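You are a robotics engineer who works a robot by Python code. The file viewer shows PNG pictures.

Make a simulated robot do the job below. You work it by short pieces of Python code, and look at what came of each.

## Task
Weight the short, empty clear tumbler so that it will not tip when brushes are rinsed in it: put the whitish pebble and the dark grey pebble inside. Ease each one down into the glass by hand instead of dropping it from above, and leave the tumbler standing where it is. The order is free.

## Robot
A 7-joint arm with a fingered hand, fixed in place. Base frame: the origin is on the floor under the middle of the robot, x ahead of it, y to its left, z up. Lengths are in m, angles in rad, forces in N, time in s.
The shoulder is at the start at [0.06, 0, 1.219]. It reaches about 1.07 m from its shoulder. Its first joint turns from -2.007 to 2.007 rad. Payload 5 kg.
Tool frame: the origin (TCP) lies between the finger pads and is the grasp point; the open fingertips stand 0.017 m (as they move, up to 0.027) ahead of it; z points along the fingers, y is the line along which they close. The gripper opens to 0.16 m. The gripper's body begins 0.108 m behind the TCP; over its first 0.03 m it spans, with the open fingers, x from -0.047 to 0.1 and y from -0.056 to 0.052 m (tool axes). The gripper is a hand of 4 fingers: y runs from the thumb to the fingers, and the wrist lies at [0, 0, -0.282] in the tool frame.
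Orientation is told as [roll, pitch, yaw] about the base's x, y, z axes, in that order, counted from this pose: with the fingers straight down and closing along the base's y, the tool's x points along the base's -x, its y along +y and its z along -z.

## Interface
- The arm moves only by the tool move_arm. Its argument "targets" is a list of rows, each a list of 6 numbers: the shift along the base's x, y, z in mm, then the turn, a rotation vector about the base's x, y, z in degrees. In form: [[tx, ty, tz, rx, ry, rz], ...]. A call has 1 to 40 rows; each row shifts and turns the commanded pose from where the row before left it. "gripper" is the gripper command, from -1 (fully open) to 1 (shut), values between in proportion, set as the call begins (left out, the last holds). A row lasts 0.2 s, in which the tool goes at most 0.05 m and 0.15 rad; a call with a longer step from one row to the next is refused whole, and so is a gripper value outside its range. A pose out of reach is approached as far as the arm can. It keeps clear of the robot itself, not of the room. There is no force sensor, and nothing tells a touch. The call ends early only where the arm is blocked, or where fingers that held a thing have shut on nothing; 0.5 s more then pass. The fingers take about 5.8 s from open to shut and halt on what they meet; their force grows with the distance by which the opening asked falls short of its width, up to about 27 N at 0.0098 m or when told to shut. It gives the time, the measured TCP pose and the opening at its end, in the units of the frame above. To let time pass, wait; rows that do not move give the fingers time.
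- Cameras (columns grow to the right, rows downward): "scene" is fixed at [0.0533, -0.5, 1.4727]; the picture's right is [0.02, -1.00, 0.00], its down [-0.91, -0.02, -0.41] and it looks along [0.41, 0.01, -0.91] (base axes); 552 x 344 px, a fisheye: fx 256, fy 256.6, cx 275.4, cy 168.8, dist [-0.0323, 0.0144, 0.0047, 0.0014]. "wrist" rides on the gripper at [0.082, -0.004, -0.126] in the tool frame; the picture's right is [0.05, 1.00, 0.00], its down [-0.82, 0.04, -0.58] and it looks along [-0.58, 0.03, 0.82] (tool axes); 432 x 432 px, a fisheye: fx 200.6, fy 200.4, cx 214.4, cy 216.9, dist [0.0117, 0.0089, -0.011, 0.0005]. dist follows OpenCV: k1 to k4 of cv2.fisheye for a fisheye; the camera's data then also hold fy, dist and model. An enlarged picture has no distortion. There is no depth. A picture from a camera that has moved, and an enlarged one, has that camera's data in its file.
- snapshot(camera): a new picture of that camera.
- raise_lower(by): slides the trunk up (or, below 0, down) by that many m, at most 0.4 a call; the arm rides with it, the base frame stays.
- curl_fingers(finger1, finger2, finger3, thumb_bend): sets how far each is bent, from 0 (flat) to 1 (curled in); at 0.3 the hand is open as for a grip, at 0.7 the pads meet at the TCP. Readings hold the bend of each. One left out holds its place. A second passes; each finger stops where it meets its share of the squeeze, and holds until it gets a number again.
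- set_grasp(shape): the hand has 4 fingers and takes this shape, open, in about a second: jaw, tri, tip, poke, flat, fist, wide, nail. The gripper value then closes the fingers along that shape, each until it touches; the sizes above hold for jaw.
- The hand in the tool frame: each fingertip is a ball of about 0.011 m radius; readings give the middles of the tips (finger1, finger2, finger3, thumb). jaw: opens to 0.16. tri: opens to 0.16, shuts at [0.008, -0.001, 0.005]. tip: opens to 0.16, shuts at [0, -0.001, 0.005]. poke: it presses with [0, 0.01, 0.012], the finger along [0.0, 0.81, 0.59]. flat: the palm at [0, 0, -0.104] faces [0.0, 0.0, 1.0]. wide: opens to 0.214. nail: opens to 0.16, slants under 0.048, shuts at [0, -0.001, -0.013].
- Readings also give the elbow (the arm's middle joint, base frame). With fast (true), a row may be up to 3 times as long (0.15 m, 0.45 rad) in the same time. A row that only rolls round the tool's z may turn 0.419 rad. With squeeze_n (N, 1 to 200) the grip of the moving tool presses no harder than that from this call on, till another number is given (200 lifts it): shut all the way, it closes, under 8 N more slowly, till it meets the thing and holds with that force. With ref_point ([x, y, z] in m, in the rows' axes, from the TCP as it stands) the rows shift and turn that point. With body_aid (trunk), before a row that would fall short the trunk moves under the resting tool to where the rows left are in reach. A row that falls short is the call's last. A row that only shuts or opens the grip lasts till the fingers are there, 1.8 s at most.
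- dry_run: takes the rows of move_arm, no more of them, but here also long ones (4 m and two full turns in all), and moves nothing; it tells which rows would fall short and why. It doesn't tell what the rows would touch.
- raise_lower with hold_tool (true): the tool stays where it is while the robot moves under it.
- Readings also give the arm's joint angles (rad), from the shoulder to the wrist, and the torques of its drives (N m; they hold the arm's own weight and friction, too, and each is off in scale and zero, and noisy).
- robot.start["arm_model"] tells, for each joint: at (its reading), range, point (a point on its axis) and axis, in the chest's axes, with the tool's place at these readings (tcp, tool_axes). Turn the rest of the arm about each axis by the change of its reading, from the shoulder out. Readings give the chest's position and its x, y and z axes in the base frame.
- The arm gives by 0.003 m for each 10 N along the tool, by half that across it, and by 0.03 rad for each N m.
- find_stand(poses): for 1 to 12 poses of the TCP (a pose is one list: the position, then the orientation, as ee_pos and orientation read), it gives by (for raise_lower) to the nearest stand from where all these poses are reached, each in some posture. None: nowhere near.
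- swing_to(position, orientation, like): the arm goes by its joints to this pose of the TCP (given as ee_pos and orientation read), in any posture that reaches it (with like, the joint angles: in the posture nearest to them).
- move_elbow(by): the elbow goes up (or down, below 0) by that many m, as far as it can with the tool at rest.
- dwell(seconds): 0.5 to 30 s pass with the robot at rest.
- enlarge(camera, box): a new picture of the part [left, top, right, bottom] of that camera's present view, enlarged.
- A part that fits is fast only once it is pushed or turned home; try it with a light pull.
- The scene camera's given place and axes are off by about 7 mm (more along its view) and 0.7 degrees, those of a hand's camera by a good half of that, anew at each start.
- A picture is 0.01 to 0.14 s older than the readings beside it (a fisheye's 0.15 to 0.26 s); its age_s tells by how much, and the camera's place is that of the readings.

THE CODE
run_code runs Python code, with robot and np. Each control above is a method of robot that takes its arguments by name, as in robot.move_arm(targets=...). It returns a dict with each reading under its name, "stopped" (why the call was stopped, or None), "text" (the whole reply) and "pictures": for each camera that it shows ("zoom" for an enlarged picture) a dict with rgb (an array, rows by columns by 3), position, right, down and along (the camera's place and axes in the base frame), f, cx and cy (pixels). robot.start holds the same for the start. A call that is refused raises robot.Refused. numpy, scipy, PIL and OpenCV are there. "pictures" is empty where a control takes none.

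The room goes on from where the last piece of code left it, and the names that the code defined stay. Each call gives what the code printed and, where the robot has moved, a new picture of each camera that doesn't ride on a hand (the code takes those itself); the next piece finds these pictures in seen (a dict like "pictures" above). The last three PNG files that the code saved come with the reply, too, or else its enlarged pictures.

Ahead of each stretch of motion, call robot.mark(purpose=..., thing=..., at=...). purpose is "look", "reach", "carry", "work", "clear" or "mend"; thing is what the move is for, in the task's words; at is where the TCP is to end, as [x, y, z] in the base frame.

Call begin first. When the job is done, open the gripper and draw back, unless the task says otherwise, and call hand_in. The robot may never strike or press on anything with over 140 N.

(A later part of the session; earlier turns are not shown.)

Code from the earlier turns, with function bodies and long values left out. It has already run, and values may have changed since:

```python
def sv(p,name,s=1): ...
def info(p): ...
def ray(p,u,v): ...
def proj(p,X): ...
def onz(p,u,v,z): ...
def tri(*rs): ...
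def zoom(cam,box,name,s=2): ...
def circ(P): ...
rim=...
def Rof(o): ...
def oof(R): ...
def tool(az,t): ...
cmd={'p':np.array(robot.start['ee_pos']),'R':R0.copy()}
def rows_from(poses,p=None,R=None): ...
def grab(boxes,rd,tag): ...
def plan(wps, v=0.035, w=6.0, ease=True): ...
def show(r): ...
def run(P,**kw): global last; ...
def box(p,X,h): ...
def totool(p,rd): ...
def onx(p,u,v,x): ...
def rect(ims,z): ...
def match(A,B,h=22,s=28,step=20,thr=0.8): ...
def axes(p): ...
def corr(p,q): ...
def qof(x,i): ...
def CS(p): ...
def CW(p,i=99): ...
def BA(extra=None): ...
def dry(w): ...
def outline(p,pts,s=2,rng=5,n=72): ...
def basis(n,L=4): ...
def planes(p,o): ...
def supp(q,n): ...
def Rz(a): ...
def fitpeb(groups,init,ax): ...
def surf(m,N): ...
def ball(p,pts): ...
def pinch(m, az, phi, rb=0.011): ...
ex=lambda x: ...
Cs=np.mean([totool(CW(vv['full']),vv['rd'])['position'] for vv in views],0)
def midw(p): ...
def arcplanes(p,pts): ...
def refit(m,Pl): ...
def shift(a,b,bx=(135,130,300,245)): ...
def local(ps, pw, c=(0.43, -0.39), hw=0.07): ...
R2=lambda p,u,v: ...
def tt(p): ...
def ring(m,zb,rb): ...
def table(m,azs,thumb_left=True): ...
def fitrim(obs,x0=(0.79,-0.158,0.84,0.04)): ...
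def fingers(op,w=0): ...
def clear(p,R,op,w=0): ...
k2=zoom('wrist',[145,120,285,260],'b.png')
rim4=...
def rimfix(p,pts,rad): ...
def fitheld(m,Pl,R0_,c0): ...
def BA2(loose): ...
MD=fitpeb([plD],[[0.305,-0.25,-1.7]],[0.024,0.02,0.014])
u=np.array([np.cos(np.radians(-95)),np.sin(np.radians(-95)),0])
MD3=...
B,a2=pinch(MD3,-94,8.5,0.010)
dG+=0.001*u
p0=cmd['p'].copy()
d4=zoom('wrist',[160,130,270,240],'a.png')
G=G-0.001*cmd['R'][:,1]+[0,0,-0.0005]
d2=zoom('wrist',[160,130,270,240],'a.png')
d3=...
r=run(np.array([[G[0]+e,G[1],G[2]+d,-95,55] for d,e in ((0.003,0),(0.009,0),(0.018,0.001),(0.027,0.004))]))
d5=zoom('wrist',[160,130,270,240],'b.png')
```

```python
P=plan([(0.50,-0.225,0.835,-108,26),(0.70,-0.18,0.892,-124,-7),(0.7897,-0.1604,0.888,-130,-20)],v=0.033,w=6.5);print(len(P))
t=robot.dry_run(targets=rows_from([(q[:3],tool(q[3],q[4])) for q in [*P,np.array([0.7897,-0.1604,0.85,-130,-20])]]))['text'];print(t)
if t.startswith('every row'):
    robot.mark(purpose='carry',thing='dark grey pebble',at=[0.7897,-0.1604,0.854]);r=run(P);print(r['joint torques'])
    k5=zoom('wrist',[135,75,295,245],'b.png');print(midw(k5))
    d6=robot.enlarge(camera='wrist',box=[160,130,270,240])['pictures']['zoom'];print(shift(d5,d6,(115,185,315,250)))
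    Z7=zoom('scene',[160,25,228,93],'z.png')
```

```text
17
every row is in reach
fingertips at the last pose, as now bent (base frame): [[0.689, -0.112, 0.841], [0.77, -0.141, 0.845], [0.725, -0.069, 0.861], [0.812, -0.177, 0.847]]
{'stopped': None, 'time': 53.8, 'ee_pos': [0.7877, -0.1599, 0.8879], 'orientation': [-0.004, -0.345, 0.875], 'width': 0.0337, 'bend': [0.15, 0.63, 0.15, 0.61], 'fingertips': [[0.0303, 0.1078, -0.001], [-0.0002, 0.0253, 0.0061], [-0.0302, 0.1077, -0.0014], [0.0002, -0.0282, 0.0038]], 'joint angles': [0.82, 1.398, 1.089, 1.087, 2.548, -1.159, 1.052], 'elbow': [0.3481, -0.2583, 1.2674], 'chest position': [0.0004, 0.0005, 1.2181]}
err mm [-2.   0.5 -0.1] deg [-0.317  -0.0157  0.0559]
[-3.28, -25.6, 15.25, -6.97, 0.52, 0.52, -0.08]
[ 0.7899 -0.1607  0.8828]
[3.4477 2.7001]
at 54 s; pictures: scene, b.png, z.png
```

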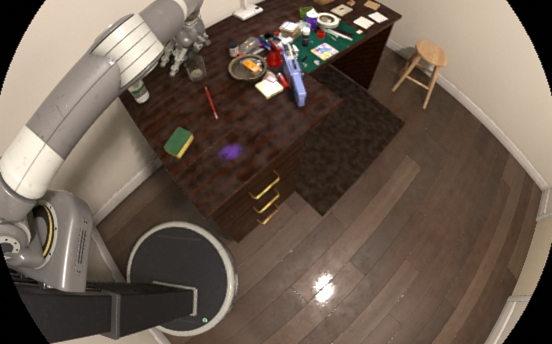

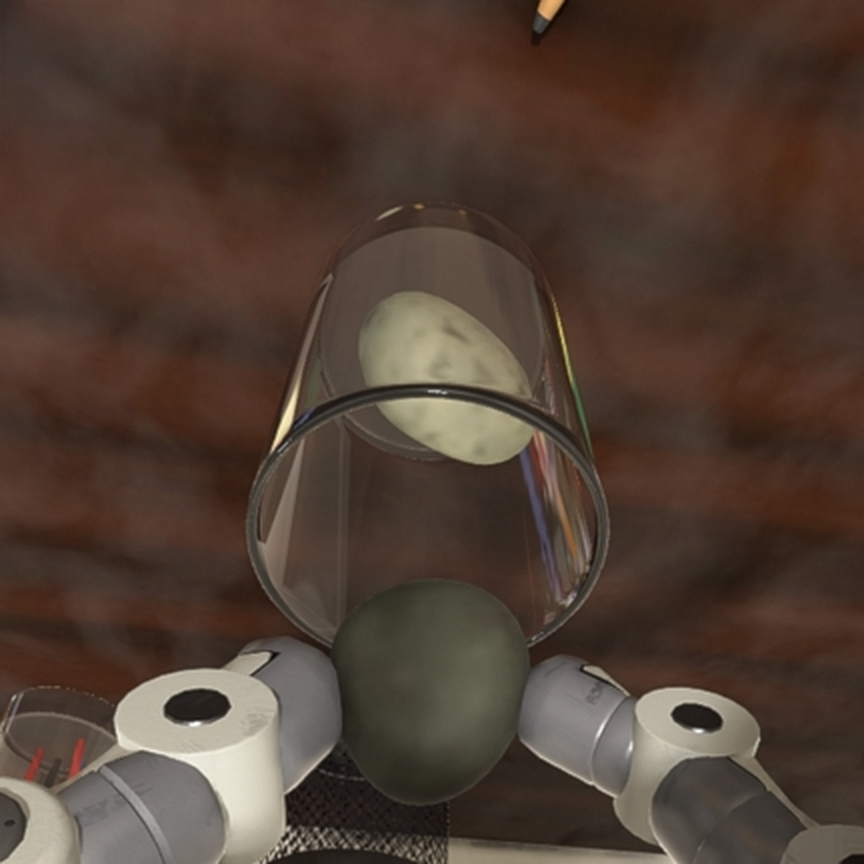

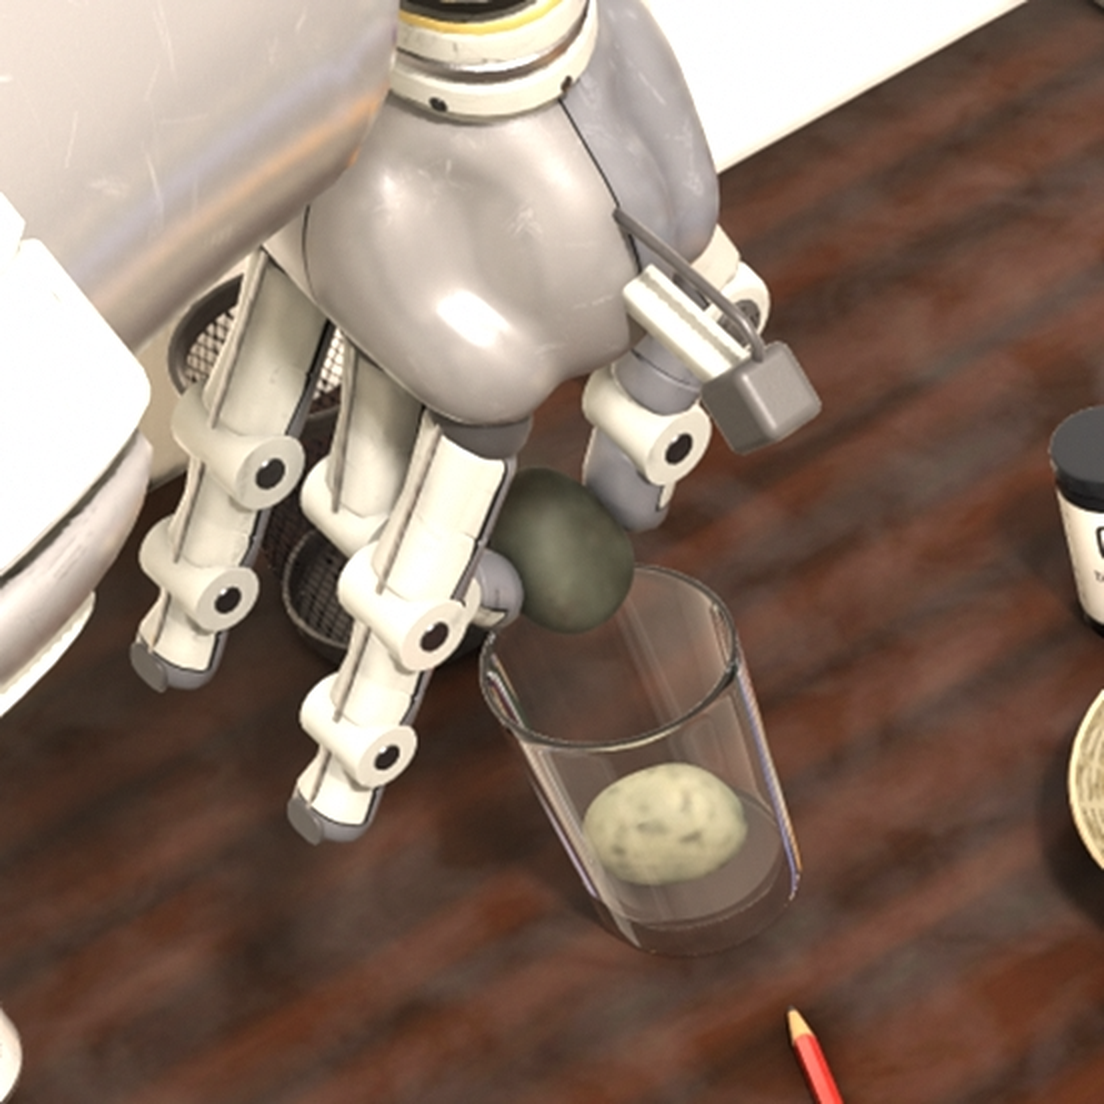

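```python
p0=cmd['p'].copy();T2=(0.7895,-0.1602,0.8528)
robot.mark(purpose='carry',thing='dark grey pebble',at=list(T2))
r=run(np.array([[*(p0+(np.array(T2)-p0)*s),-130,-20] for s in (0.13,0.35,0.57,0.74,0.87,0.95,1)]));print(r['joint torques'])
k6=zoom('wrist',[145,120,285,260],'b.png');print(midw(k6),midw(k2))
Z7=zoom('scene',[170,42,222,94],'z.png')
```

```text
{'stopped': None, 'time': 55.5, 'ee_pos': [0.7895, -0.16, 0.8539], 'orientation': [-0.002, -0.346, 0.876], 'width': 0.0335, 'bend': [0.15, 0.63, 0.15, 0.61], 'fingertips': [[0.0303, 0.1078, -0.001], [-0.0002, 0.0253, 0.0061], [-0.0302, 0.1077, -0.0014], [0.0002, -0.0282, 0.0038]], 'joint angles': [0.803, 1.449, 1.07, 1.059, 2.52, -1.119, 1.025], 'elbow': [0.3517, -0.2556, 1.2439], 'chest position': [0.0004, 0.0005, 1.2181]}
err mm [0.  0.2 1.1] deg [-0.2039  0.03    0.1521]
[-3.57, -25.53, 13.39, -6.47, 0.48, 0.79, 0.1]
[ 0.7927 -0.159   0.849 ] [ 0.7911 -0.1614  0.8464]
at 55 s; pictures: scene, b.png, z.png
```

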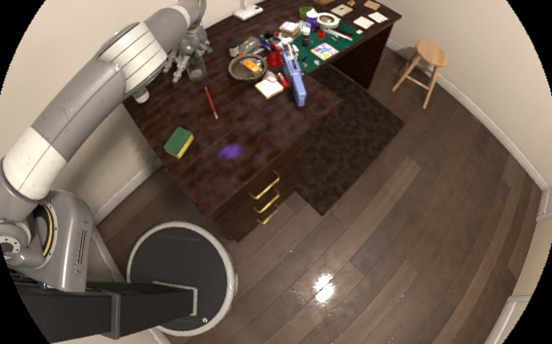

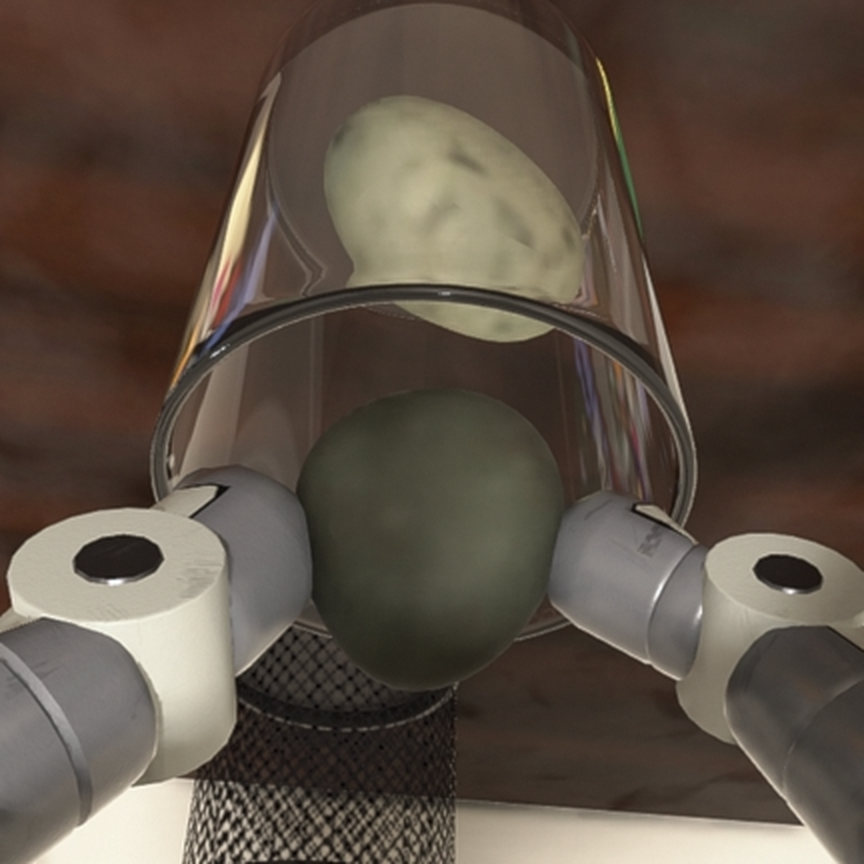

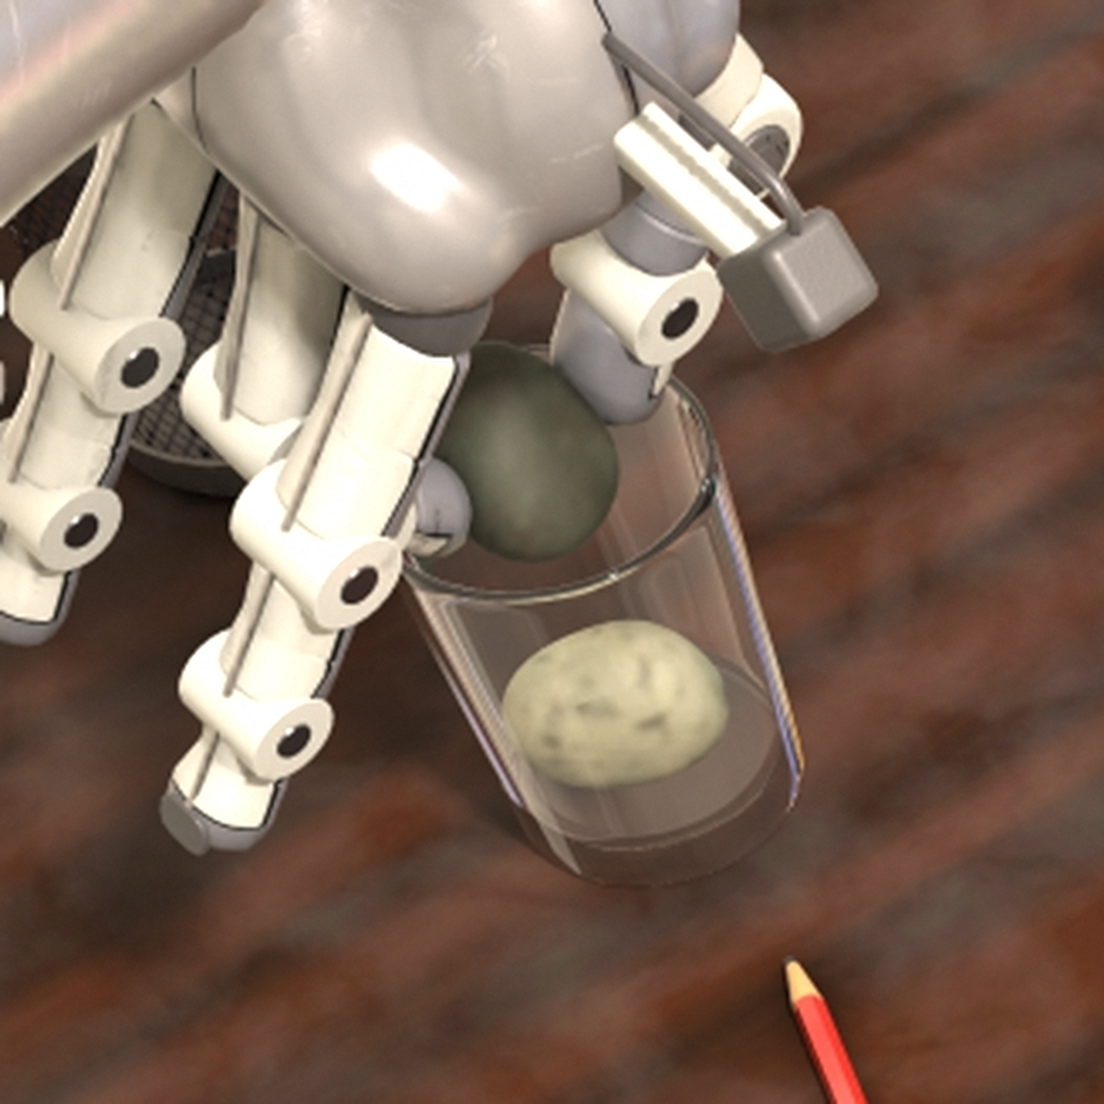

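```python
rim6=[(153,500),(149,465),(158,415),(190,368),(250,322),(330,293),(425,283),(520,297),(615,342),(672,398),(697,465),(688,522),(565,625),(522,638),(325,639),(300,630)]
rc6=rimfix(CW(k6),rim6,0.0406)[0];rc2=rimfix(CW(k2),rim4,0.0406)[0]
print('mid-rim now',midw(k6)-rc6,'white',midw(k2)-rc2)
tcp=CW(k6)['position']-cmd['R']@Cs;print(tcp-rc6,clear(tcp-rc6,cmd['R'],0.0022))
ps=CS(Z7);c0=circ([onz(ps,u_/2-.25,v_/2-.25,rc6[2]) for u_,v_ in rim])[0];ps=dict(ps,position=ps['position']+np.r_[rc6[:2]-c0[:2],0]);pw=CW(k6)
print('thumb cap',tri(R2(ps,679,318),R2(pw,118,558)))
o=outline(k6,[(296,490),(310,445),(360,407),(430,389),(490,401),(538,443),(562,510),(549,590),(500,655),(420,691),(355,665),(312,595)],rng=1.5)
fitheld(MD,[planes(pw,o),arcplanes(ps,[(475,345),(510,343),(550,362),(590,405),(613,440),(619,475),(605,520),(570,552),(535,561),(495,552),(472,538)])],cmd['R']@tool(-95,55).T@Rz(-1.75),tcp-[0,0,0.008]);print('rim',rc6)
```

```text
mid-rim now [-0.0004  0.0018  0.009 ] white [-0.0001  0.0011  0.0062]
[-0.0028  0.0021  0.0142] [0.0014 0.0005]
thumb cap (array([ 0.8147, -0.1957,  0.8625]), [0.0003, 0.0003])
centre [ 0.7931 -0.1587  0.8441] bottom [0.8223] top [0.8676] axis [-0.1995 -0.0583 -0.9782] rms 0.32455346511894906
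rim [ 0.7931 -0.1607  0.8401]
at 55 s; pictures: none, as the robot has not moved
```

```python
p0=cmd['p'].copy();T3=p0+np.array([-0.0005,-0.0014,-0.0035])
robot.mark(purpose='carry',thing='dark grey pebble',at=T3.tolist())
r=run(np.array([[*(p0+(T3-p0)*s),-130,-20] for s in (0.55,1)]));print(r['joint torques'])
k7=zoom('wrist',[145,120,285,260],'b.png');print(midw(k7))
Z7=zoom('scene',[170,42,222,94],'z.png')
```

```text
{'stopped': None, 'time': 56.1, 'ee_pos': [0.7894, -0.1596, 0.8539], 'orientation': [-0.006, -0.349, 0.874], 'width': 0.034, 'bend': [0.15, 0.63, 0.15, 0.61], 'fingertips': [[0.0303, 0.1078, -0.001], [0.0001, 0.0243, 0.0058], [-0.0302, 0.1077, -0.0014], [-0.0001, -0.029, 0.0027]], 'joint angles': [0.806, 1.45, 1.068, 1.061, 2.519, -1.114, 1.023], 'elbow': [0.3522, -0.2529, 1.2461], 'chest position': [0.0, 0.0007, 1.2182]}
err mm [0.4 2.  4.6] deg [-0.2104 -0.2452 -0.0411]
[-0.95, -21.75, 10.77, -6.94, -0.15, -0.37, -0.03]
[ 0.7901 -0.1605  0.8477]
at 56 s; pictures: scene, b.png, z.png
```

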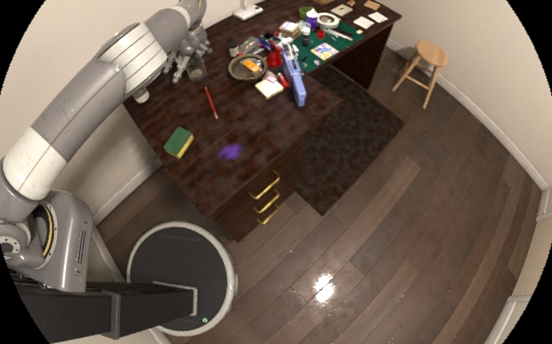

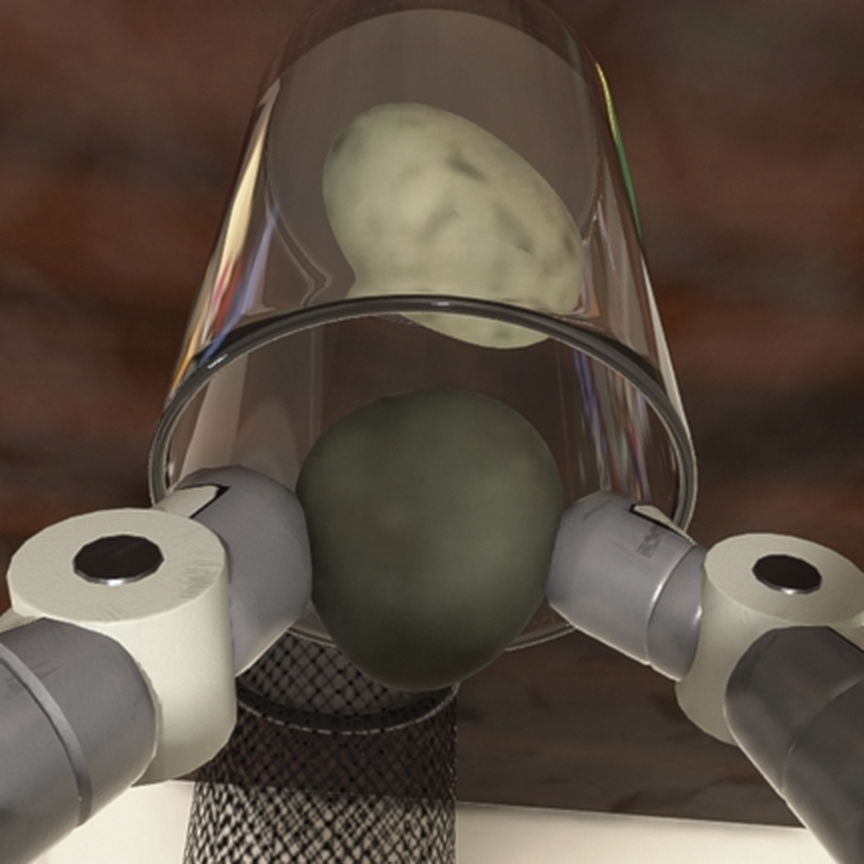

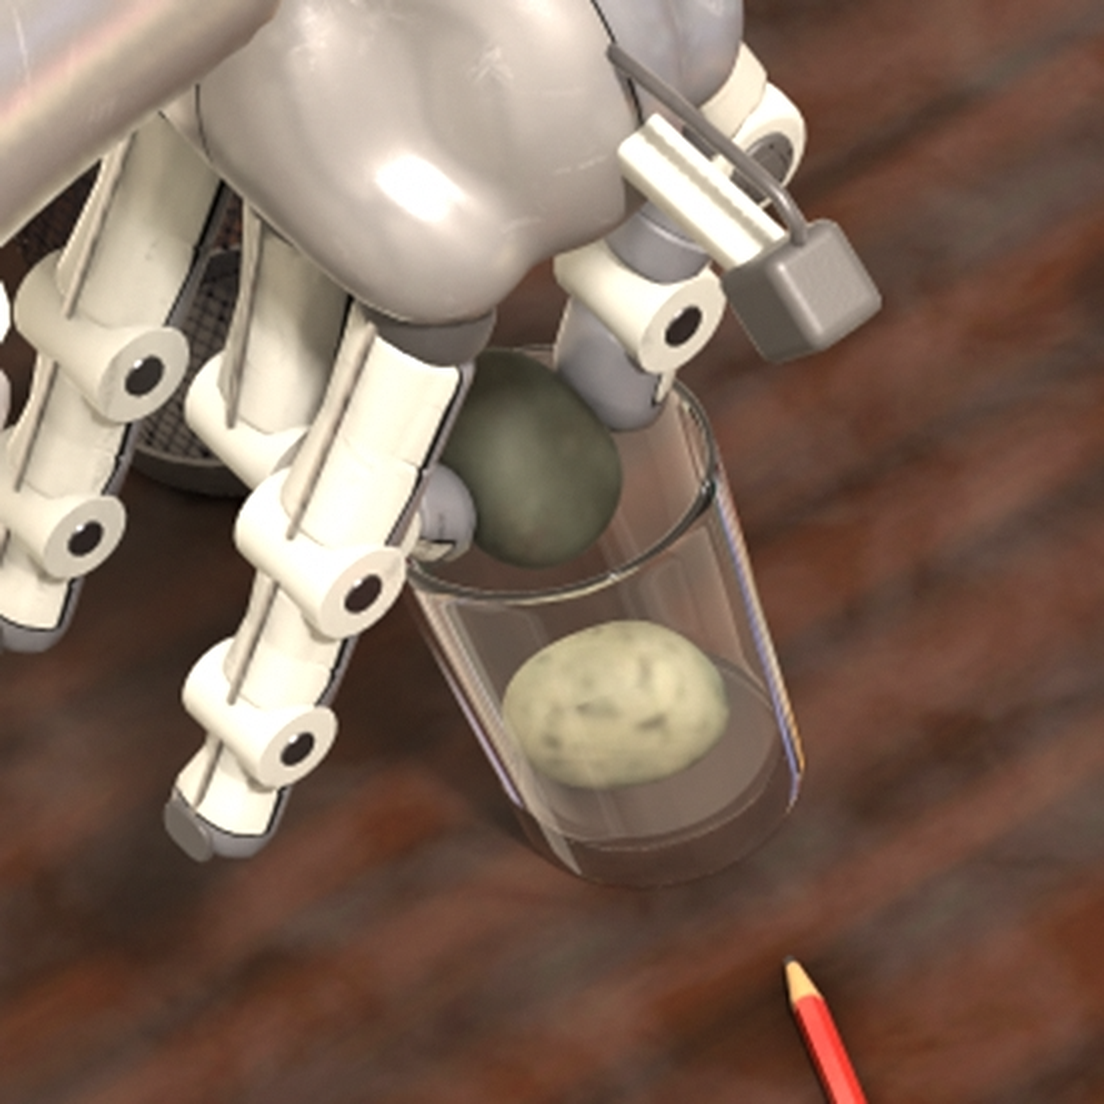

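```python
T4=T3+[0,0,0.004]
robot.mark(purpose='clear',thing='dark grey pebble',at=T4.tolist())
r=run(np.array([[*(T3+(T4-T3)*s),-130,-20] for s in (0.35,0.7,1)]),gripper=0.53);print(r['joint torques'])
k8=zoom('wrist',[135,90,295,260],'b.png')
Z7=zoom('scene',[170,42,222,94],'z.png')
```

```text
{'stopped': None, 'time': 57.0, 'ee_pos': [0.789, -0.1603, 0.8553], 'orientation': [-0.003, -0.349, 0.874], 'width': 0.0366, 'bend': [0.15, 0.62, 0.15, 0.6], 'fingertips': [[0.0303, 0.1078, -0.001], [-0.0007, 0.0266, 0.0052], [-0.0302, 0.1077, -0.0014], [-0.0003, -0.0301, 0.0028]], 'joint angles': [0.805, 1.449, 1.07, 1.061, 2.522, -1.119, 1.023], 'elbow': [0.3522, -0.2529, 1.2461], 'chest position': [0.0002, 0.0006, 1.218]}
err mm [0.  1.3 2. ] deg [-0.1066 -0.1214  0.0177]
[-2.02, -24.98, 12.85, -7.62, -0.04, 0.44, 0.06]
at 57 s; pictures: scene, b.png, z.png
```

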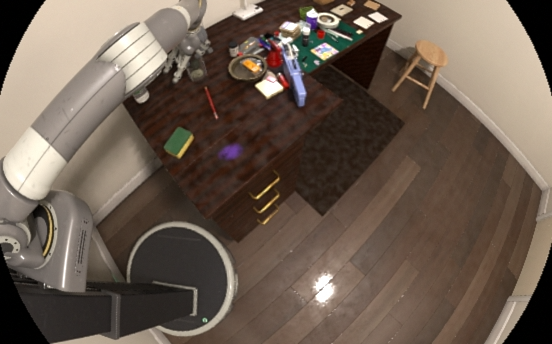

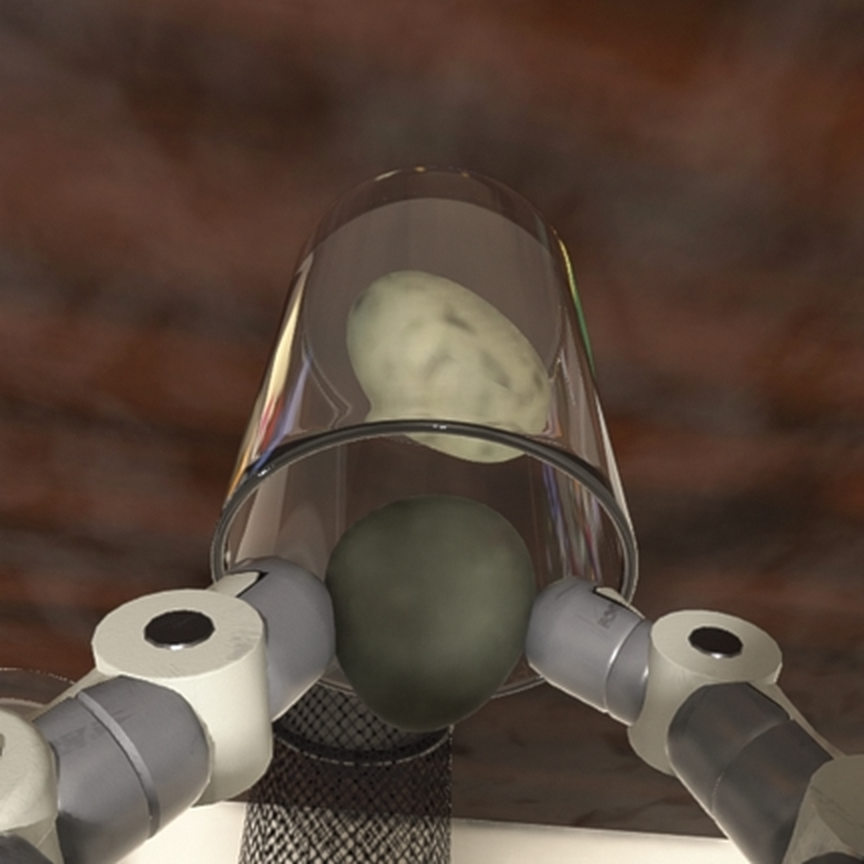

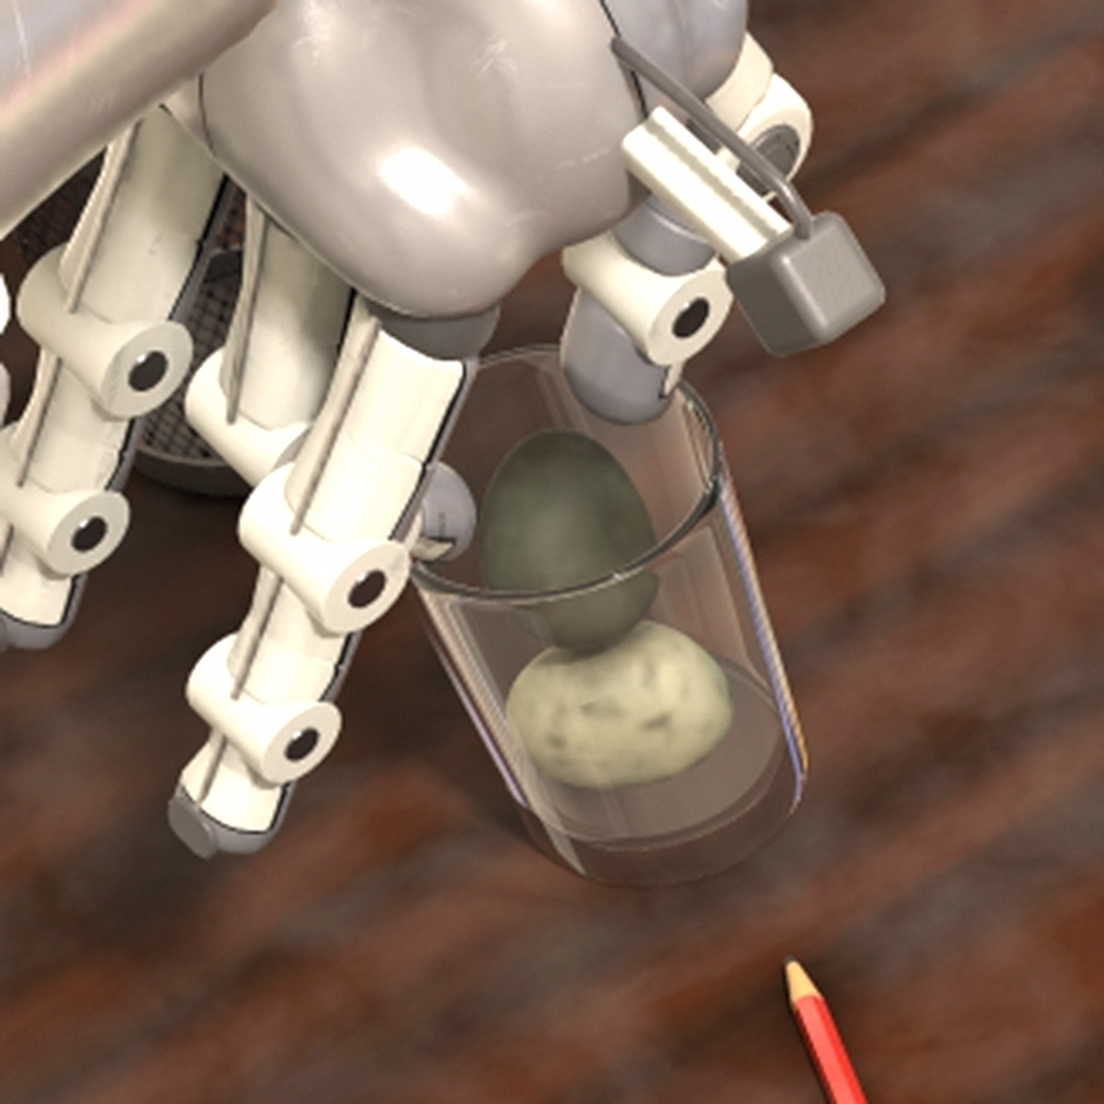

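```python
robot.mark(purpose='clear',thing='dark grey pebble',at=(T4+[0,0,0.04]).tolist())
r=run(np.array([[T4[0],T4[1],T4[2]+d,-130,-20] for d in (0.003,0.009,0.022,0.04)]))
k9=zoom('wrist',[135,75,295,245],'b.png')
Z7=zoom('scene',[170,42,222,94],'z.png')
```

```text
{'stopped': None, 'time': 58.8, 'ee_pos': [0.7904, -0.1621, 0.895], 'orientation': [-0.005, -0.347, 0.874], 'width': 0.0384, 'bend': [0.05, 0.61, 0.05, 0.6], 'fingertips': [[0.0304, 0.1201, -0.0104], [0.0002, 0.0289, 0.006], [-0.0299, 0.12, -0.0102], [0.0001, -0.0312, 0.0048]], 'joint angles': [0.817, 1.389, 1.087, 1.079, 2.564, -1.168, 1.049], 'elbow': [0.3462, -0.2561, 1.2663], 'chest position': [0.0004, 0.0005, 1.2181]}
err mm [ 1.4 -0.5  1.7] deg [-0.2637 -0.1304 -0.0212]
at 59 s; pictures: scene, b.png, z.png
```

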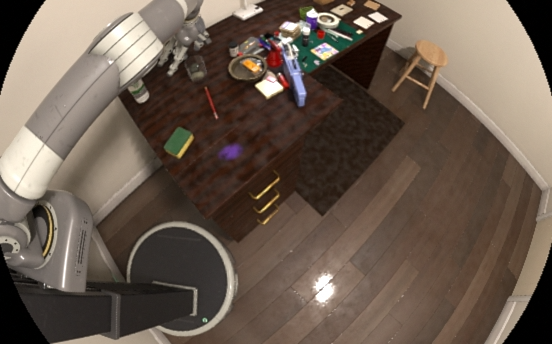

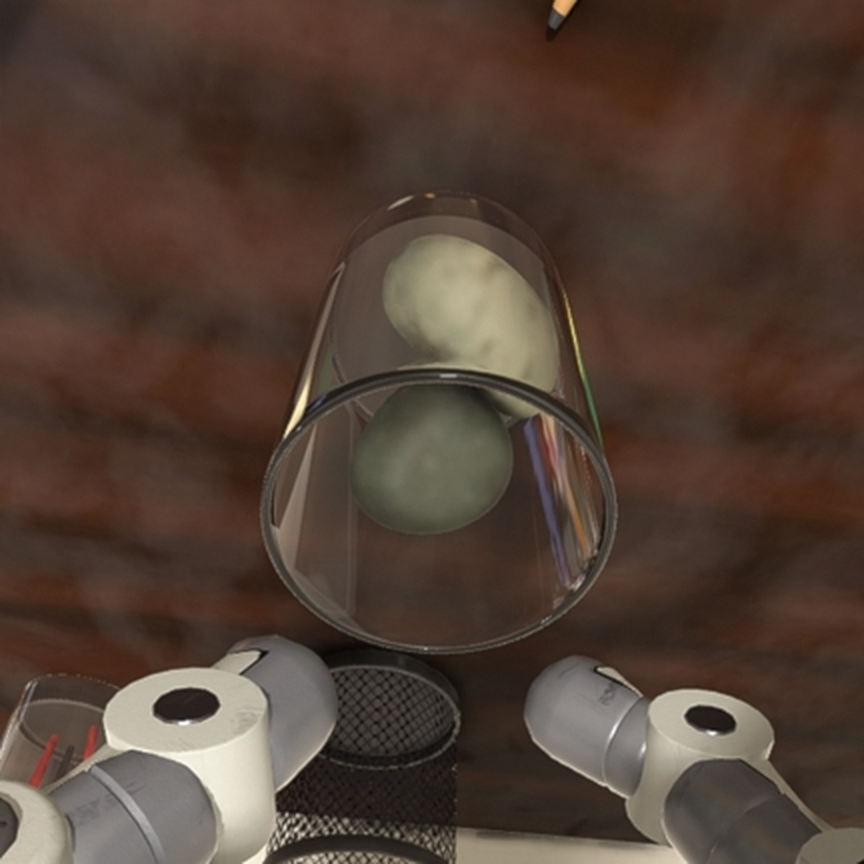

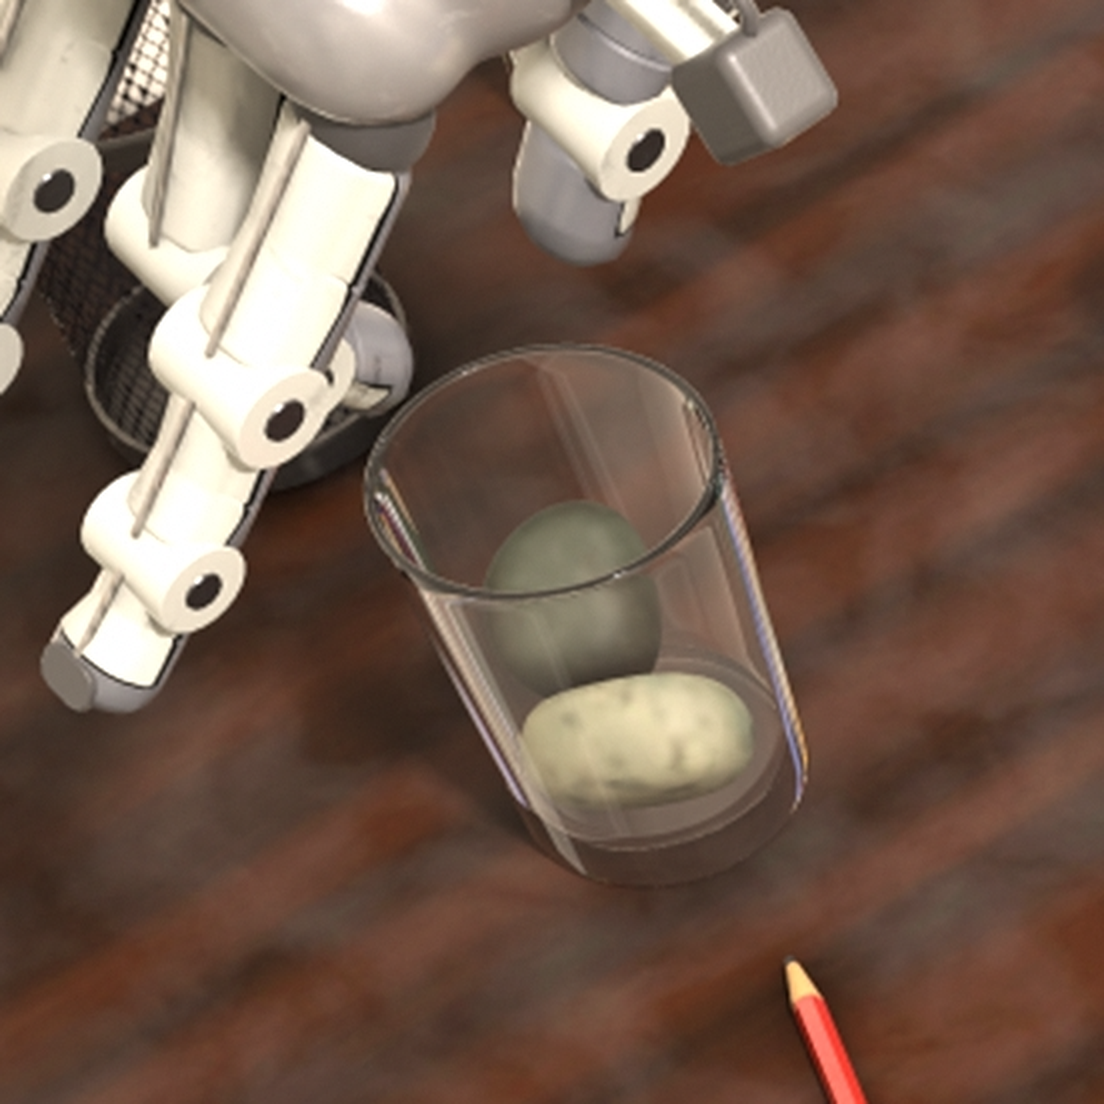

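```python
robot.mark(purpose='clear',thing='short clear tumbler',at=[0.62,-0.17,1.02])
r=run(plan([(0.62,-0.17,1.02,-130,-10)],v=0.016),gripper=-1)
Z7=zoom('scene',[170,42,222,94],'z.png',1.5)
Sf=robot.snapshot(camera='scene')['pictures']['scene'];sv(Sf,'s.png',2.5)
Wf=robot.snapshot(camera='wrist')['pictures']['wrist'];sv(Wf,'a.png',2)
```

```text
{'stopped': None, 'time': 62.2, 'ee_pos': [0.6198, -0.1691, 1.021], 'orientation': [-0.005, -0.173, 0.873], 'width': 0.1596, 'bend': [0.01, 0.3, 0.01, 0.28], 'fingertips': [[0.0297, 0.125, -0.0149], [0.0, 0.0899, 0.0063], [-0.0299, 0.1254, -0.0145], [-0.0006, -0.0926, 0.0039]], 'joint angles': [1.159, 0.946, 1.173, 1.712, 2.63, -1.199, 1.269], 'elbow': [0.2229, -0.2817, 1.4315], 'chest position': [0.0004, 0.0006, 1.2182]}
err mm [-0.2  0.9  1. ] deg [-0.2486 -0.1597 -0.0303]
at 62 s; pictures: scene, z.png, s.png, a.png
```

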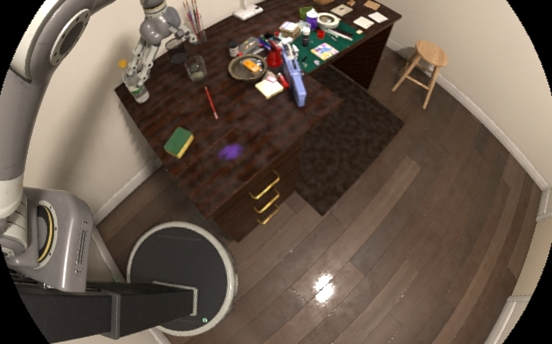

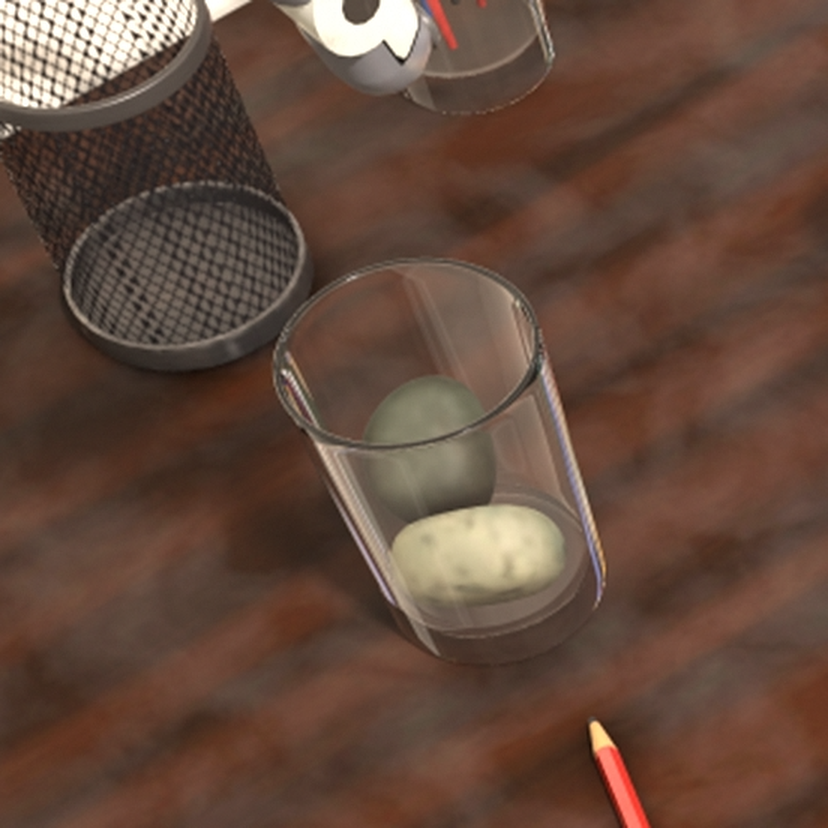

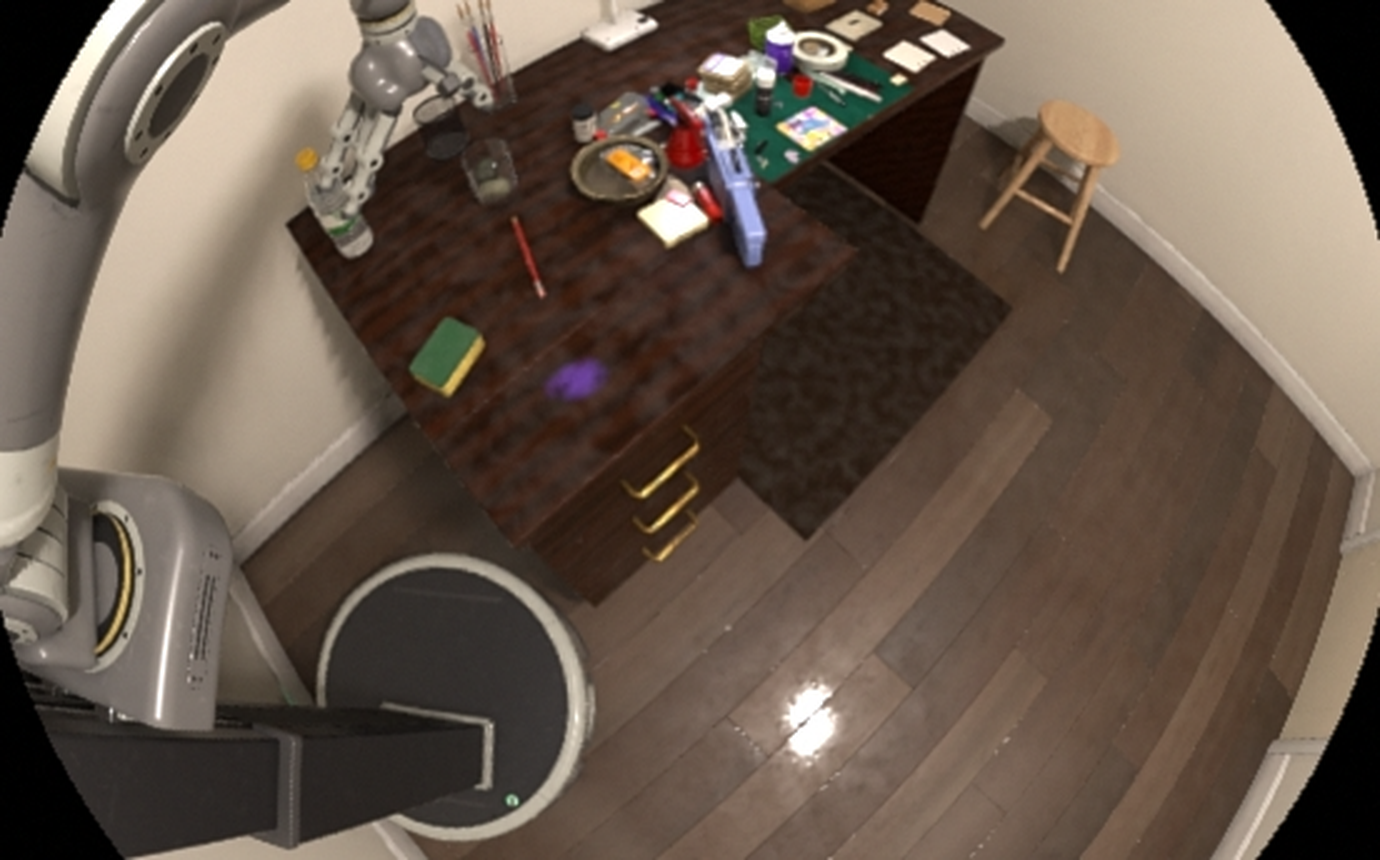

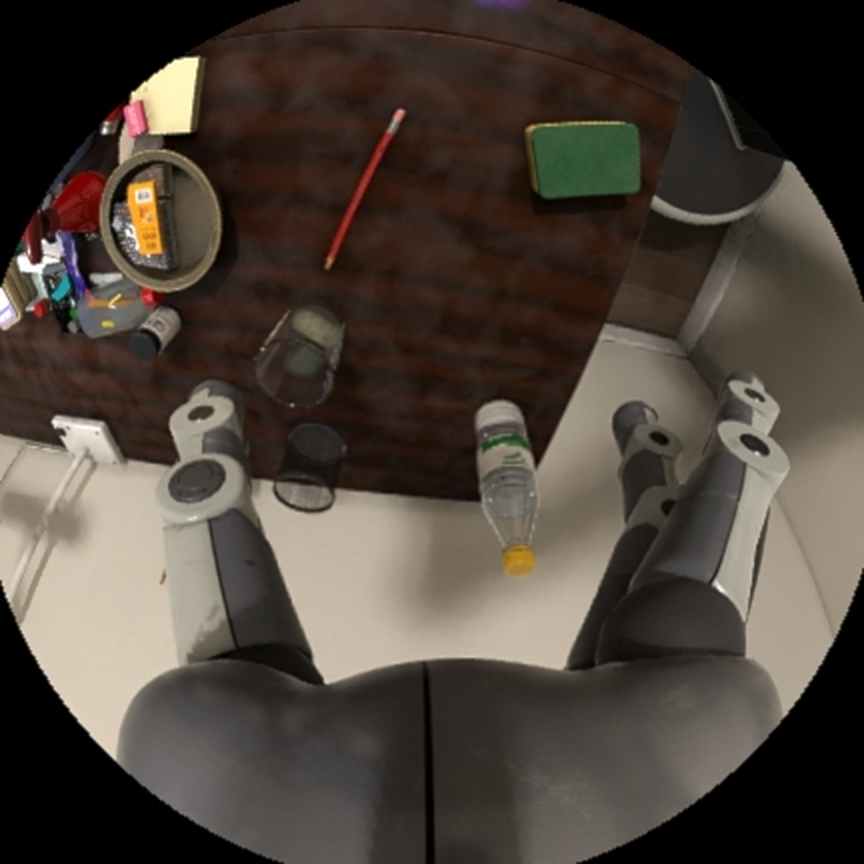

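Request:
hand_in()

```text
Handed in.
```

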